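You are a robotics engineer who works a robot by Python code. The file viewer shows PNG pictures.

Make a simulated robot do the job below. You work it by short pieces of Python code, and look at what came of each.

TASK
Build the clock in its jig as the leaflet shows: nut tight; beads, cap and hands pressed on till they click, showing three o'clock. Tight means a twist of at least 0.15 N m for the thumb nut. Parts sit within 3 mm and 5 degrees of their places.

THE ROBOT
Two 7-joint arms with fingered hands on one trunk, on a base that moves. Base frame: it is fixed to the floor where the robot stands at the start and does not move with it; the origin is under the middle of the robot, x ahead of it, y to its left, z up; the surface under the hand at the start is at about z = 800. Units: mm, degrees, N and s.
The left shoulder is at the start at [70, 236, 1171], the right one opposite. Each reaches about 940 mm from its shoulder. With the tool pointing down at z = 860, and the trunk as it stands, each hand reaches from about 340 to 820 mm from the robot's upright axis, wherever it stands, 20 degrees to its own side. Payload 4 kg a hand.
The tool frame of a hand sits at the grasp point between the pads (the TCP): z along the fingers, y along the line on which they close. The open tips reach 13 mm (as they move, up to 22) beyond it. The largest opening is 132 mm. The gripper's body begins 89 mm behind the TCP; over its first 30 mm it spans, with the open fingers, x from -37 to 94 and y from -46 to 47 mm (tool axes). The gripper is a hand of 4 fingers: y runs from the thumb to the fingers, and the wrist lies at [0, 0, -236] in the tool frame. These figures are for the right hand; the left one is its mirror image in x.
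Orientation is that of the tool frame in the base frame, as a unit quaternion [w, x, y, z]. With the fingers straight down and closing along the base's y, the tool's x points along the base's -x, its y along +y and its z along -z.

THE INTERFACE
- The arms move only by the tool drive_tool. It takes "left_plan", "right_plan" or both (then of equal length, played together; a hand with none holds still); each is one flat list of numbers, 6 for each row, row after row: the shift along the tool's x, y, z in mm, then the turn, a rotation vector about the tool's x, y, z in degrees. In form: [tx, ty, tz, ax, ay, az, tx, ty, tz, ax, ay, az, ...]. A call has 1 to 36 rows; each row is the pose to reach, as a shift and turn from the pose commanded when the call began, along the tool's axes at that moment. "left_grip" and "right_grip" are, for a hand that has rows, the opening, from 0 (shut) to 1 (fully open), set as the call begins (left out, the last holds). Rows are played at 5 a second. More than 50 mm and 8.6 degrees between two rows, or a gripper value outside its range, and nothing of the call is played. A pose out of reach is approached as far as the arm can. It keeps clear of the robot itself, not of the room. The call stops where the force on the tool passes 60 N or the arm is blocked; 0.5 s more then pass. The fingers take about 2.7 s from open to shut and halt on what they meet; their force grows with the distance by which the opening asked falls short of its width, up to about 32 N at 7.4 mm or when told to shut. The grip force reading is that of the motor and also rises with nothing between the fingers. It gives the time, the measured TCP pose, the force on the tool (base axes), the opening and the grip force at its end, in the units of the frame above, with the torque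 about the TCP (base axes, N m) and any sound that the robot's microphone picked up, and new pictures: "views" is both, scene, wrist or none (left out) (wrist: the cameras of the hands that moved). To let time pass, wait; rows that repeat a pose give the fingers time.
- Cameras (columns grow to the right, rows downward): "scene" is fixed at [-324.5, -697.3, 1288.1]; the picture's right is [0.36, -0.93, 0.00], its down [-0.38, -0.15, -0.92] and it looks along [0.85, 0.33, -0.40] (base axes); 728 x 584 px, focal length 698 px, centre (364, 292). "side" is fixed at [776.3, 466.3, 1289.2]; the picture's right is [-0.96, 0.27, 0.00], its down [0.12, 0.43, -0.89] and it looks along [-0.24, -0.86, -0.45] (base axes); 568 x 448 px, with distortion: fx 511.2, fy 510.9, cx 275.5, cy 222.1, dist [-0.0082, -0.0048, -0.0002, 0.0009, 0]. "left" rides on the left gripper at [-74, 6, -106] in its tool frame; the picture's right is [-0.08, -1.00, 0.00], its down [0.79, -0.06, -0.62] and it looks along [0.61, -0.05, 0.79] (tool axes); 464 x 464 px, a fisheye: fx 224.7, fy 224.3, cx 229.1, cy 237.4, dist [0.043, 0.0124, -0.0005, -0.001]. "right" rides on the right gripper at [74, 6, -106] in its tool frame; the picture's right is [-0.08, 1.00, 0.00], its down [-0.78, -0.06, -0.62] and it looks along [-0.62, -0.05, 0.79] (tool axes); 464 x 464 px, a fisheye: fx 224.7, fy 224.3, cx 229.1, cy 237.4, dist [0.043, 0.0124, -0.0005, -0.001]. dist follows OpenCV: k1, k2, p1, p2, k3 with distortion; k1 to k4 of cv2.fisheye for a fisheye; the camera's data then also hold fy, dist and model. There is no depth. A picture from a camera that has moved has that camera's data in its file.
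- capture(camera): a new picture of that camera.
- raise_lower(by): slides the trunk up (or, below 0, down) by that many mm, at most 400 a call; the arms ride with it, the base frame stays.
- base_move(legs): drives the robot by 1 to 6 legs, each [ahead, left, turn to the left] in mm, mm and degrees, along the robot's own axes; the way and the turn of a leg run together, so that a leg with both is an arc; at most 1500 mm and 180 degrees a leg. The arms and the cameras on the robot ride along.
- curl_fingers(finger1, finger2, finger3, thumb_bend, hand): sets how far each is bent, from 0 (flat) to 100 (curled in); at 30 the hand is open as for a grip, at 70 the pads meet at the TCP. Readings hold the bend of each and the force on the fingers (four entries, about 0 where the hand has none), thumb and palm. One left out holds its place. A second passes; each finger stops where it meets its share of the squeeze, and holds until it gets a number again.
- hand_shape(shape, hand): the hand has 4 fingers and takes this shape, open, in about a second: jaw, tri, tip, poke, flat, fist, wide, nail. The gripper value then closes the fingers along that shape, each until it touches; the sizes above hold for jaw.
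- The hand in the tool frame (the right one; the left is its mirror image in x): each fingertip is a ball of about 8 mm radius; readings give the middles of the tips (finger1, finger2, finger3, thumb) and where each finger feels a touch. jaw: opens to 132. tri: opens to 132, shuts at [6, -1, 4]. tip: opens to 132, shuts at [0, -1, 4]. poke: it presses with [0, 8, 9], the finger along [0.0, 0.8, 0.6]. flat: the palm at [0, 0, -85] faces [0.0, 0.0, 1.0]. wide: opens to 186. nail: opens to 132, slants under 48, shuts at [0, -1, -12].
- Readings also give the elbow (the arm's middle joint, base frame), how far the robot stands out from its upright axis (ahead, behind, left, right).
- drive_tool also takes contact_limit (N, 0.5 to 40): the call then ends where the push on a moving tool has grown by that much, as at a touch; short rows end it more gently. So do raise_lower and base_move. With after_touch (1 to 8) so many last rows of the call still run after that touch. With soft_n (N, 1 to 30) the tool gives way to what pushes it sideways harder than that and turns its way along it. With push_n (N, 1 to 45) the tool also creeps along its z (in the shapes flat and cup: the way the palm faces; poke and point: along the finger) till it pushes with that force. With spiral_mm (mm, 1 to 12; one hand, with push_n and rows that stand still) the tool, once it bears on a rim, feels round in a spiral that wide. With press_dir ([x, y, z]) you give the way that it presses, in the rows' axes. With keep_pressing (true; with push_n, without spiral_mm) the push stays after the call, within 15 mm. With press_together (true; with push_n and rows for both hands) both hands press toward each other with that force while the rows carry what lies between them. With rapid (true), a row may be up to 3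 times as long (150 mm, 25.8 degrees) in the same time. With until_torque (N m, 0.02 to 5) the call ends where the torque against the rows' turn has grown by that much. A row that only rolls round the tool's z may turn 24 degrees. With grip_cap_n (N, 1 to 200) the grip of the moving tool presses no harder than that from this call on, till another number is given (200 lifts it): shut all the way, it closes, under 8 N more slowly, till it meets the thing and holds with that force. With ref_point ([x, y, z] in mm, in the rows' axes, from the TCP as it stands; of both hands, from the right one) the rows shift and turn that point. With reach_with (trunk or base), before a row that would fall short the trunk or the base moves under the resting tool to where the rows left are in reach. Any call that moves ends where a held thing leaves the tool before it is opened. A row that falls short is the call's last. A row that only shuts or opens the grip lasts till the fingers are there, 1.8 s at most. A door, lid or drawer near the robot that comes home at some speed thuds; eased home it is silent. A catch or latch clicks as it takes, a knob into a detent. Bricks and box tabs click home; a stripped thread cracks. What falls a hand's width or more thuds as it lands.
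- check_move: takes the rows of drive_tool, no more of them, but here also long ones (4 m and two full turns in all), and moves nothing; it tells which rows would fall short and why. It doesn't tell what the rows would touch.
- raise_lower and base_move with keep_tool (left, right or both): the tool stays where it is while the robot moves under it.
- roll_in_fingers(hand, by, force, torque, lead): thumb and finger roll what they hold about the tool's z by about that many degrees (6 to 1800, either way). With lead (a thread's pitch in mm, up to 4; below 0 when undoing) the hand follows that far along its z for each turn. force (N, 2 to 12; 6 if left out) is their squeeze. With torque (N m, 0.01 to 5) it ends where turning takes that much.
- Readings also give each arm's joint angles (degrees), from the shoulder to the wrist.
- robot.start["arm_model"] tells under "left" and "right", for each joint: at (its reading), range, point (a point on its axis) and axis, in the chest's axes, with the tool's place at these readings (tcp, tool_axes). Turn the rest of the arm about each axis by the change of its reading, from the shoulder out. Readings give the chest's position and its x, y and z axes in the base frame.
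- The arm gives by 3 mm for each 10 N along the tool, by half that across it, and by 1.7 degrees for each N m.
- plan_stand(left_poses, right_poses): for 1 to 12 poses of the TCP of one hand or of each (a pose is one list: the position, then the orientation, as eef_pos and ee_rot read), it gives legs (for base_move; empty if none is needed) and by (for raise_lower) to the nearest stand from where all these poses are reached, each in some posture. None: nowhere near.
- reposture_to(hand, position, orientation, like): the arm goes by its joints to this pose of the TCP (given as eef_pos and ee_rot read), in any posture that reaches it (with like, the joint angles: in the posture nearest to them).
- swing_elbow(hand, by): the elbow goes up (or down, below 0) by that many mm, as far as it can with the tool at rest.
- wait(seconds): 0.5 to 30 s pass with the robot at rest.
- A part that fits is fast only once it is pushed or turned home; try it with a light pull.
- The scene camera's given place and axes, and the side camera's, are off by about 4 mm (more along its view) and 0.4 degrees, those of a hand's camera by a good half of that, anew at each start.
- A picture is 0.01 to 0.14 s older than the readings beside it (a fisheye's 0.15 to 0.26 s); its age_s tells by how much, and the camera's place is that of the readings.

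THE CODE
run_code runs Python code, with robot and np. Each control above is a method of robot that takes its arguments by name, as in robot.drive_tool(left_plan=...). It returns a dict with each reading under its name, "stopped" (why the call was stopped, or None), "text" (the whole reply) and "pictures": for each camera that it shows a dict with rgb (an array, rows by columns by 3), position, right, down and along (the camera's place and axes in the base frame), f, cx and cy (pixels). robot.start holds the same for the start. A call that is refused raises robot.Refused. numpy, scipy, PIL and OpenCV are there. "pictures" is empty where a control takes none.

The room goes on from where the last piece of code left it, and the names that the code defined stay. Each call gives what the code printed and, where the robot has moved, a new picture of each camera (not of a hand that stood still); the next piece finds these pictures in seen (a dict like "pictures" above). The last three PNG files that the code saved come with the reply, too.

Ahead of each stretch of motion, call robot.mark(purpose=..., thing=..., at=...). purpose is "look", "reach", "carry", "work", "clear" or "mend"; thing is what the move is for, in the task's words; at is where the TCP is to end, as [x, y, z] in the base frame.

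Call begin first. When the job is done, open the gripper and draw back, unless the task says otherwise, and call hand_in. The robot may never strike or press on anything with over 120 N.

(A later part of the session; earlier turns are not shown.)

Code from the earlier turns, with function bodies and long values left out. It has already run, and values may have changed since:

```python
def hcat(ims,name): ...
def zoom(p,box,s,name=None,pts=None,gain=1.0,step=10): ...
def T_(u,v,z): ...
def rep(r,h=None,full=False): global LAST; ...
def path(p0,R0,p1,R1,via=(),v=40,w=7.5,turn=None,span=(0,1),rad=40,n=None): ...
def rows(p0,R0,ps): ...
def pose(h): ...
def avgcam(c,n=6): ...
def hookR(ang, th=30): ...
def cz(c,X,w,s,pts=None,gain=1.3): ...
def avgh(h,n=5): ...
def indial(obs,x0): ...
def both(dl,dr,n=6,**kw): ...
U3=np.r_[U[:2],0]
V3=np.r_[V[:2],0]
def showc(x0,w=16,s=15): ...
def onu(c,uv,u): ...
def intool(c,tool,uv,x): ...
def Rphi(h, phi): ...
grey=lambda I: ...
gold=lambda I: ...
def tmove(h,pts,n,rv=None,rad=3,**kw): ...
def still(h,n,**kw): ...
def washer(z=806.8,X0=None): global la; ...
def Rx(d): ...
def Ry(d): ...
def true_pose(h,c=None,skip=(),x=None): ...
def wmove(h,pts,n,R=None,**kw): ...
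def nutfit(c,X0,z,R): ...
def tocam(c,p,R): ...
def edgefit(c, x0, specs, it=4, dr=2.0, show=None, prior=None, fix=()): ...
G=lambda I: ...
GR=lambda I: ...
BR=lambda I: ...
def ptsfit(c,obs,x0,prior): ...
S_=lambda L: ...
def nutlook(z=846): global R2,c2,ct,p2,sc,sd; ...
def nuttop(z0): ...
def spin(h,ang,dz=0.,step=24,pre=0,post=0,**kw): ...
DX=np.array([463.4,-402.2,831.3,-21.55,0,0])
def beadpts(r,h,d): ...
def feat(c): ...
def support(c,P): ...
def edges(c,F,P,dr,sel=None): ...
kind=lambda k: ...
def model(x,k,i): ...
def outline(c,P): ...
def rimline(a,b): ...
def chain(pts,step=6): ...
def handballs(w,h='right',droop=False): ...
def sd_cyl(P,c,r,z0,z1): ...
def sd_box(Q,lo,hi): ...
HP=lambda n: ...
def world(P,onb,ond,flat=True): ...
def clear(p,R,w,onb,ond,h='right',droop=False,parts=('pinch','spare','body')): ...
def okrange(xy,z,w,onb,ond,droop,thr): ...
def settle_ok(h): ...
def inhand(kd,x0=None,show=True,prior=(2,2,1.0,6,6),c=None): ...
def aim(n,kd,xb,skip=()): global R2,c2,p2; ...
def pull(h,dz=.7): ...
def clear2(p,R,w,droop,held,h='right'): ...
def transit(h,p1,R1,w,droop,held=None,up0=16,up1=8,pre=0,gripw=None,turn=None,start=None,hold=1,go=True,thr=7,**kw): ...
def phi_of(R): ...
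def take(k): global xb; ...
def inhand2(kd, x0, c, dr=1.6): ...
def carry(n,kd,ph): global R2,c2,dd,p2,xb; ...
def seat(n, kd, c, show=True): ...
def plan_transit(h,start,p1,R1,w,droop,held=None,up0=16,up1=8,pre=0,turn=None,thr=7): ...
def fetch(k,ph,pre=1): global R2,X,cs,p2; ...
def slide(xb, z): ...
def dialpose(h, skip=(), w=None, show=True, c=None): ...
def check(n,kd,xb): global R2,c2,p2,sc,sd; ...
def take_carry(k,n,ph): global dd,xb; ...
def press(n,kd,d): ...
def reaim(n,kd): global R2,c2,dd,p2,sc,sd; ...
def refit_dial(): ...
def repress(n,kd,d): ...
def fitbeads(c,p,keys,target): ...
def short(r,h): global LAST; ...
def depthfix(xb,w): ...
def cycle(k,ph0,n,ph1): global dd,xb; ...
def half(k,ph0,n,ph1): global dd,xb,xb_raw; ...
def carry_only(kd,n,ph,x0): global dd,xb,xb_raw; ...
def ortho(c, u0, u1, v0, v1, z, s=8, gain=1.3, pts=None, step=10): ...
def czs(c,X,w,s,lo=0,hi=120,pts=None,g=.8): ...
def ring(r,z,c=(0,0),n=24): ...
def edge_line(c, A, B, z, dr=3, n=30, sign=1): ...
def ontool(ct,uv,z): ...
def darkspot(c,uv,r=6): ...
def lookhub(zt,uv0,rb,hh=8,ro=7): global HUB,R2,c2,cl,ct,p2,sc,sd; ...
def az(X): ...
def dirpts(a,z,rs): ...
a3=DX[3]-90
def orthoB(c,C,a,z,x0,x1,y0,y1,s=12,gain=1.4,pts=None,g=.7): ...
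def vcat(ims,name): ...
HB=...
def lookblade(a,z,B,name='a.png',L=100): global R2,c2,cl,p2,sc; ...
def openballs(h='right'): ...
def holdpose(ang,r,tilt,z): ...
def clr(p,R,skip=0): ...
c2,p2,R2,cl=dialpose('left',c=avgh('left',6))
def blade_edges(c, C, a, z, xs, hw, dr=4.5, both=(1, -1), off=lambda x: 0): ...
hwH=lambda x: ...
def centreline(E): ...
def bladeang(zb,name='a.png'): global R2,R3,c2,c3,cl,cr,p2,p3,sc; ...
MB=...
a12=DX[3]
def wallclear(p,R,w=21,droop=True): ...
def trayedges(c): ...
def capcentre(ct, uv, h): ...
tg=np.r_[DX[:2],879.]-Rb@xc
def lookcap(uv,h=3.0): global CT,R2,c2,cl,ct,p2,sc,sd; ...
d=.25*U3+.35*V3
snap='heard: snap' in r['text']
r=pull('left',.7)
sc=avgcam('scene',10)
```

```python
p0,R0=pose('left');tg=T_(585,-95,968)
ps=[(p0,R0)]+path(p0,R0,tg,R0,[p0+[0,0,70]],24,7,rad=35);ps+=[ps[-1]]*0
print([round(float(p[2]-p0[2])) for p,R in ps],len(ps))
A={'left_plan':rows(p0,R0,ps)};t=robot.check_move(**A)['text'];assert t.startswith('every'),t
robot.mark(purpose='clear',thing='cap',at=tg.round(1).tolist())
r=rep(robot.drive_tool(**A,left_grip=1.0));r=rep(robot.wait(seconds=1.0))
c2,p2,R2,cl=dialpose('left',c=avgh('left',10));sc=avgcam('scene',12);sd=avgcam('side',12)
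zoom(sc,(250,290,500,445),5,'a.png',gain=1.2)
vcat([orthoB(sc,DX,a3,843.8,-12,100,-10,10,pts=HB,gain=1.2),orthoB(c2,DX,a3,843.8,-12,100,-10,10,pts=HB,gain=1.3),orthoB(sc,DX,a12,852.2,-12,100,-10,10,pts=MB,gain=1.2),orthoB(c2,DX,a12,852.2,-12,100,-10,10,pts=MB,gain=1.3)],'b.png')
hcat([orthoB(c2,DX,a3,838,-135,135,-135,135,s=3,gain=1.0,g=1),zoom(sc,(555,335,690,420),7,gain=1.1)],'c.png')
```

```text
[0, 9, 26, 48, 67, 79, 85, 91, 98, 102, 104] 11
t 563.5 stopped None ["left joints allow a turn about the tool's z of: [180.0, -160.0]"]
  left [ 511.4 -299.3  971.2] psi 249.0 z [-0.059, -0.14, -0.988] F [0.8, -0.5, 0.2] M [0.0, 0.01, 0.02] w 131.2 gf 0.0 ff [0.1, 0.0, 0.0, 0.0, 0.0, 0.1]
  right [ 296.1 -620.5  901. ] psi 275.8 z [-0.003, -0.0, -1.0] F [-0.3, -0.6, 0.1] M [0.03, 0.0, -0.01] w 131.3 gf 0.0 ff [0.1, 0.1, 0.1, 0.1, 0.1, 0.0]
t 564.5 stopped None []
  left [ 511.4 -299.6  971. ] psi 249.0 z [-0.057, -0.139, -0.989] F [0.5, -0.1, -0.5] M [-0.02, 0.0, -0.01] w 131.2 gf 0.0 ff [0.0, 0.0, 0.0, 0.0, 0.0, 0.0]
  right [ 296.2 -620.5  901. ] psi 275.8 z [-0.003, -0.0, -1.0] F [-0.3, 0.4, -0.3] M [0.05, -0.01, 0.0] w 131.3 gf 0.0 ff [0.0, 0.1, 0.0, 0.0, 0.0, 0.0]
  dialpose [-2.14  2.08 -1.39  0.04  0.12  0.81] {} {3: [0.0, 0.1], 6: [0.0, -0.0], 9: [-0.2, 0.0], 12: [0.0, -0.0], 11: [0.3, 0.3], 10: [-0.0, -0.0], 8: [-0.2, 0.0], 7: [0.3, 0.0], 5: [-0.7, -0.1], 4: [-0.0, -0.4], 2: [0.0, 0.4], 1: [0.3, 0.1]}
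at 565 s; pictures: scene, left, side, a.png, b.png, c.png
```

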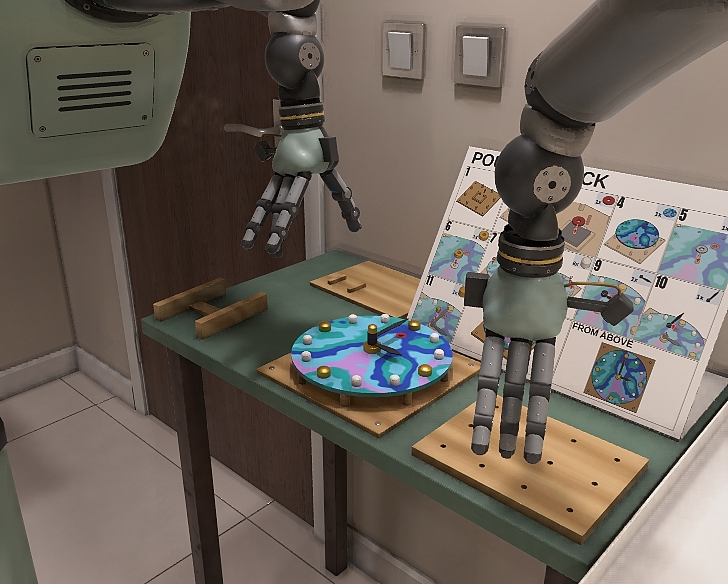

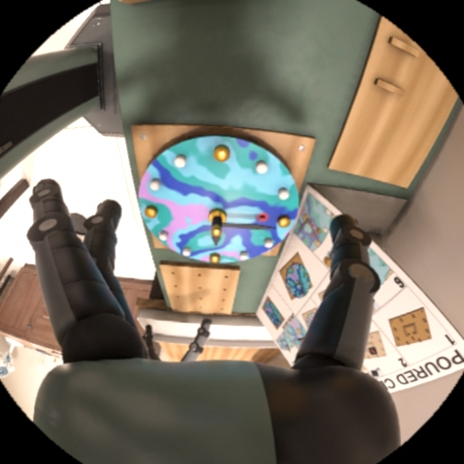

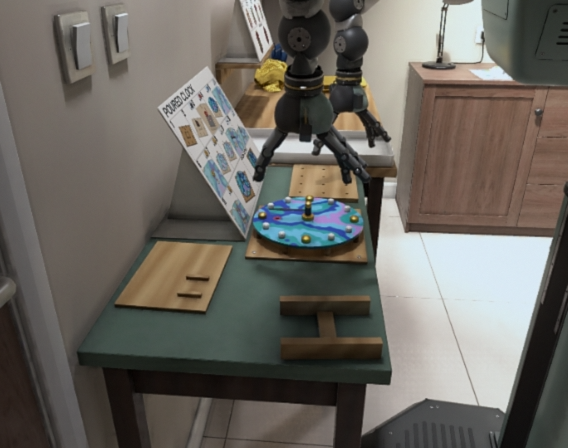

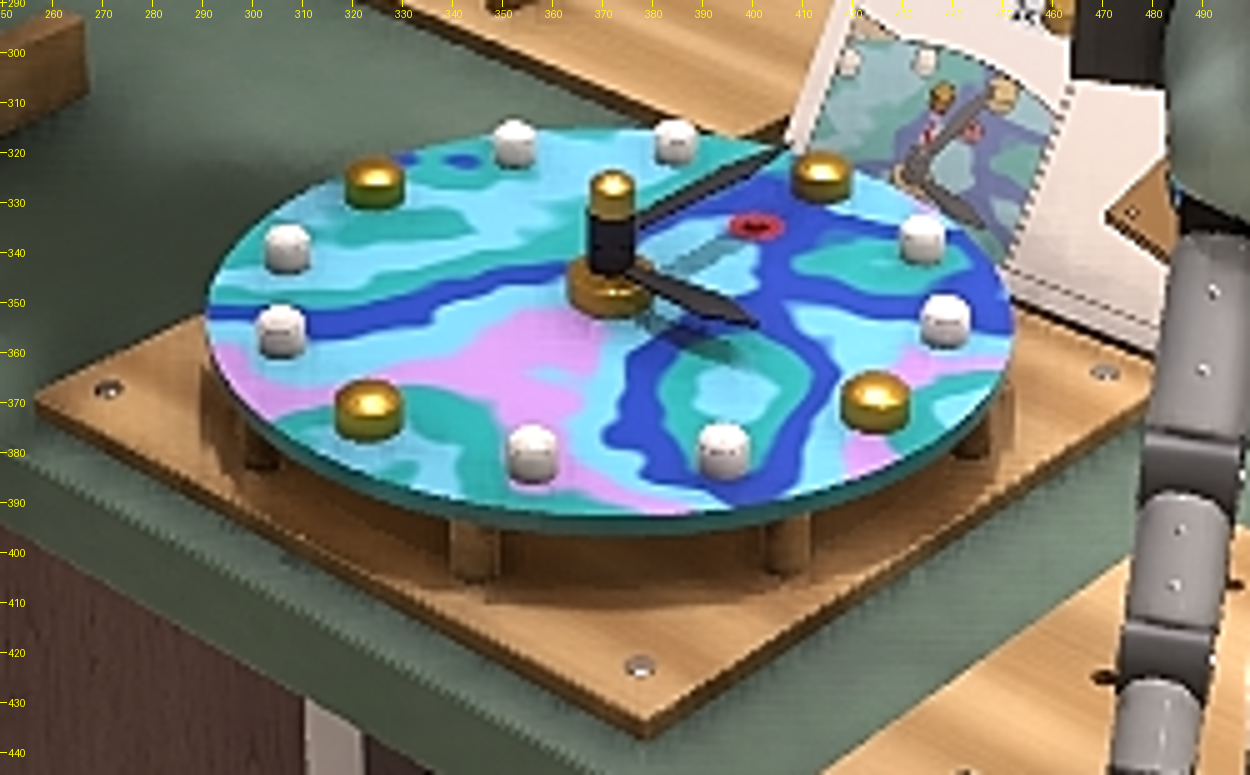

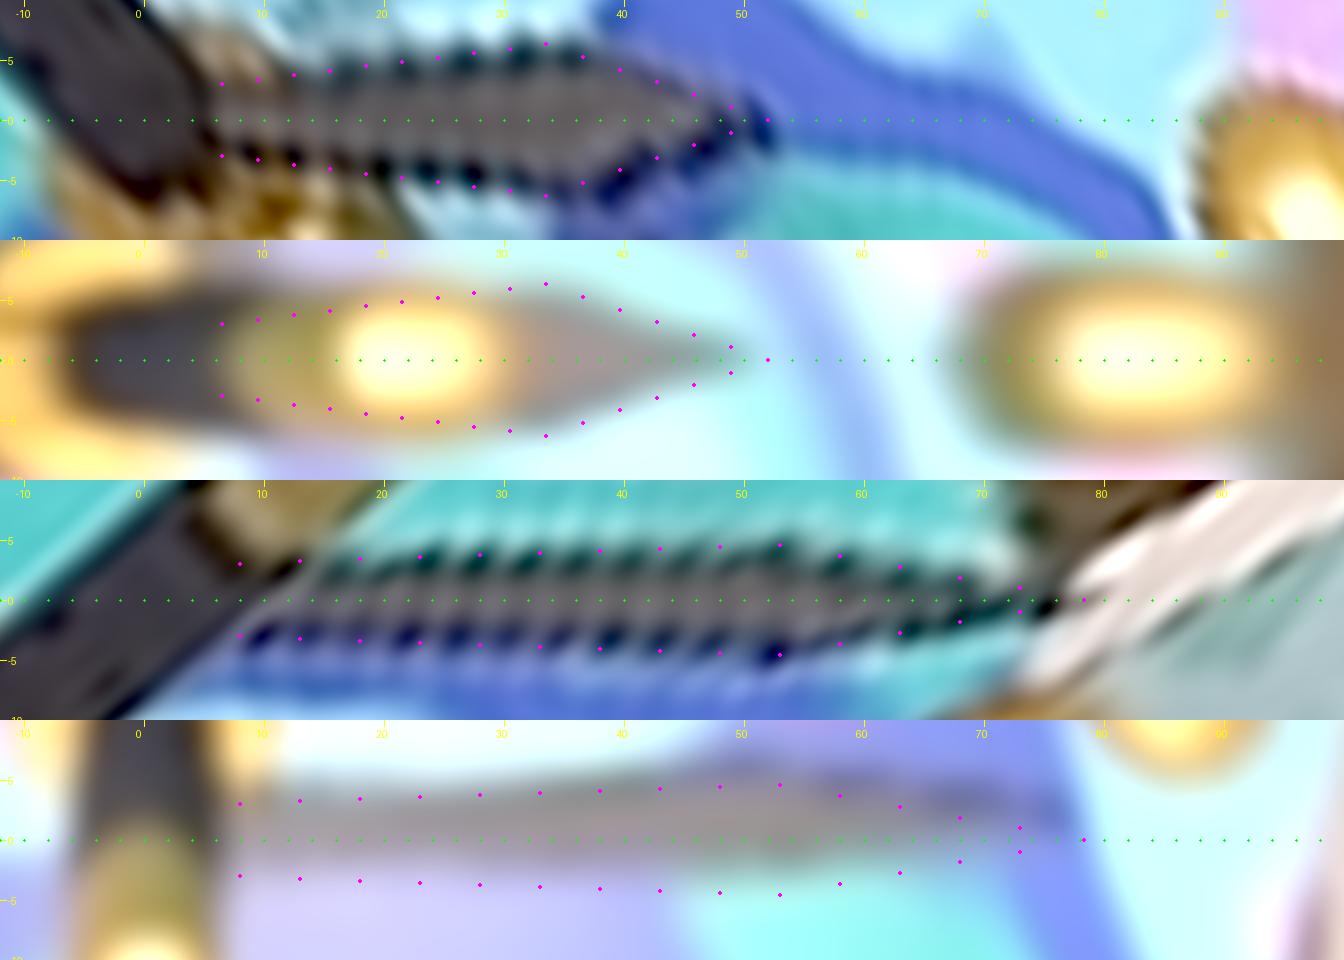

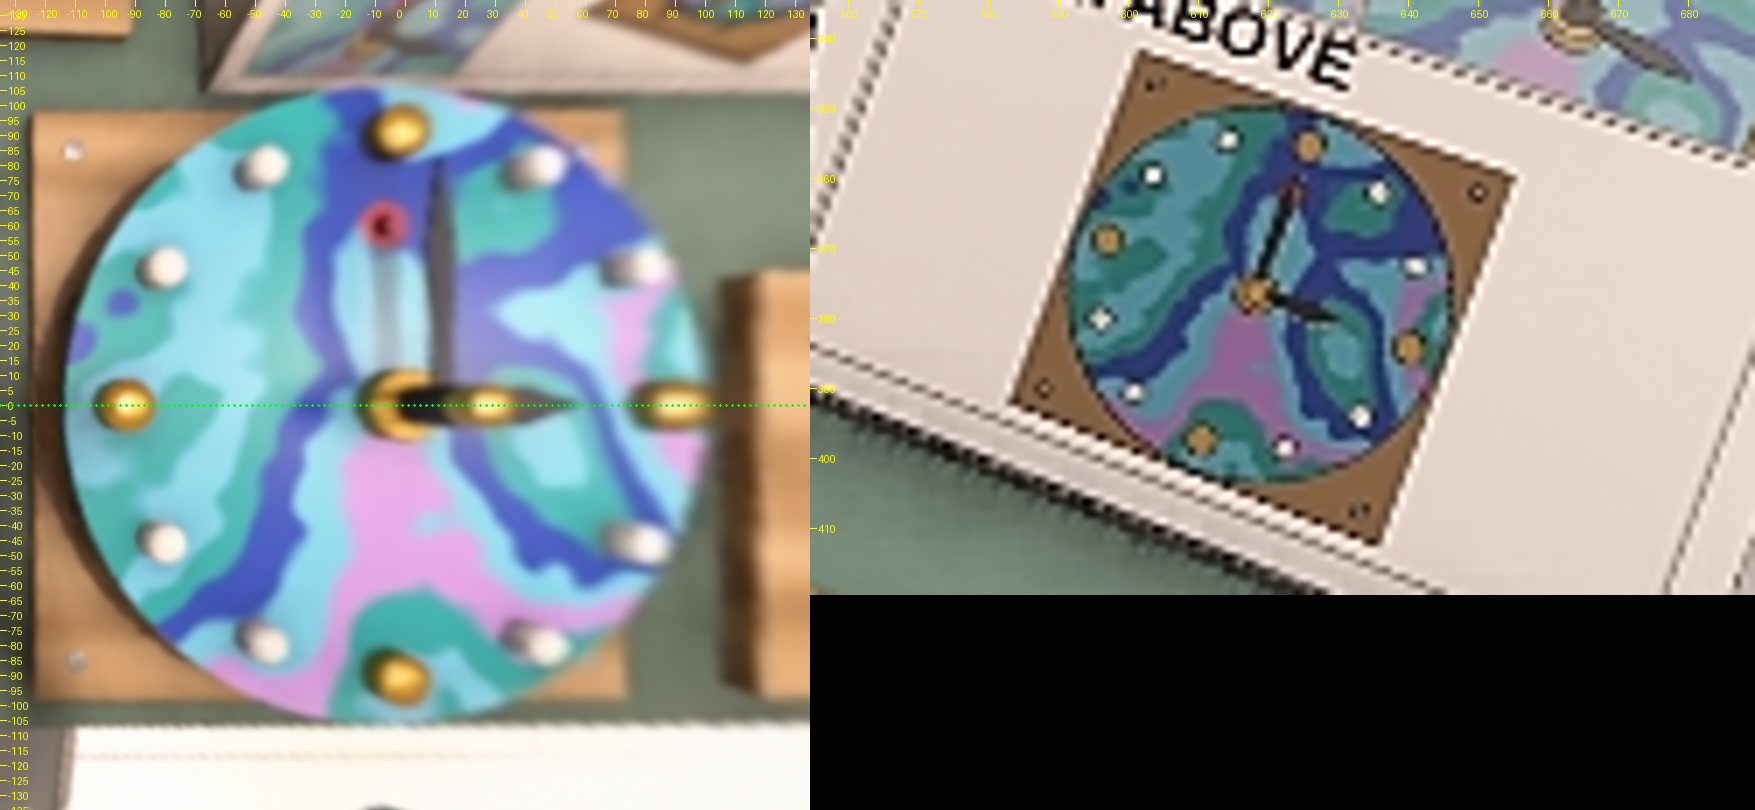

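Request:
hand_in()

```text
Handed in.
```

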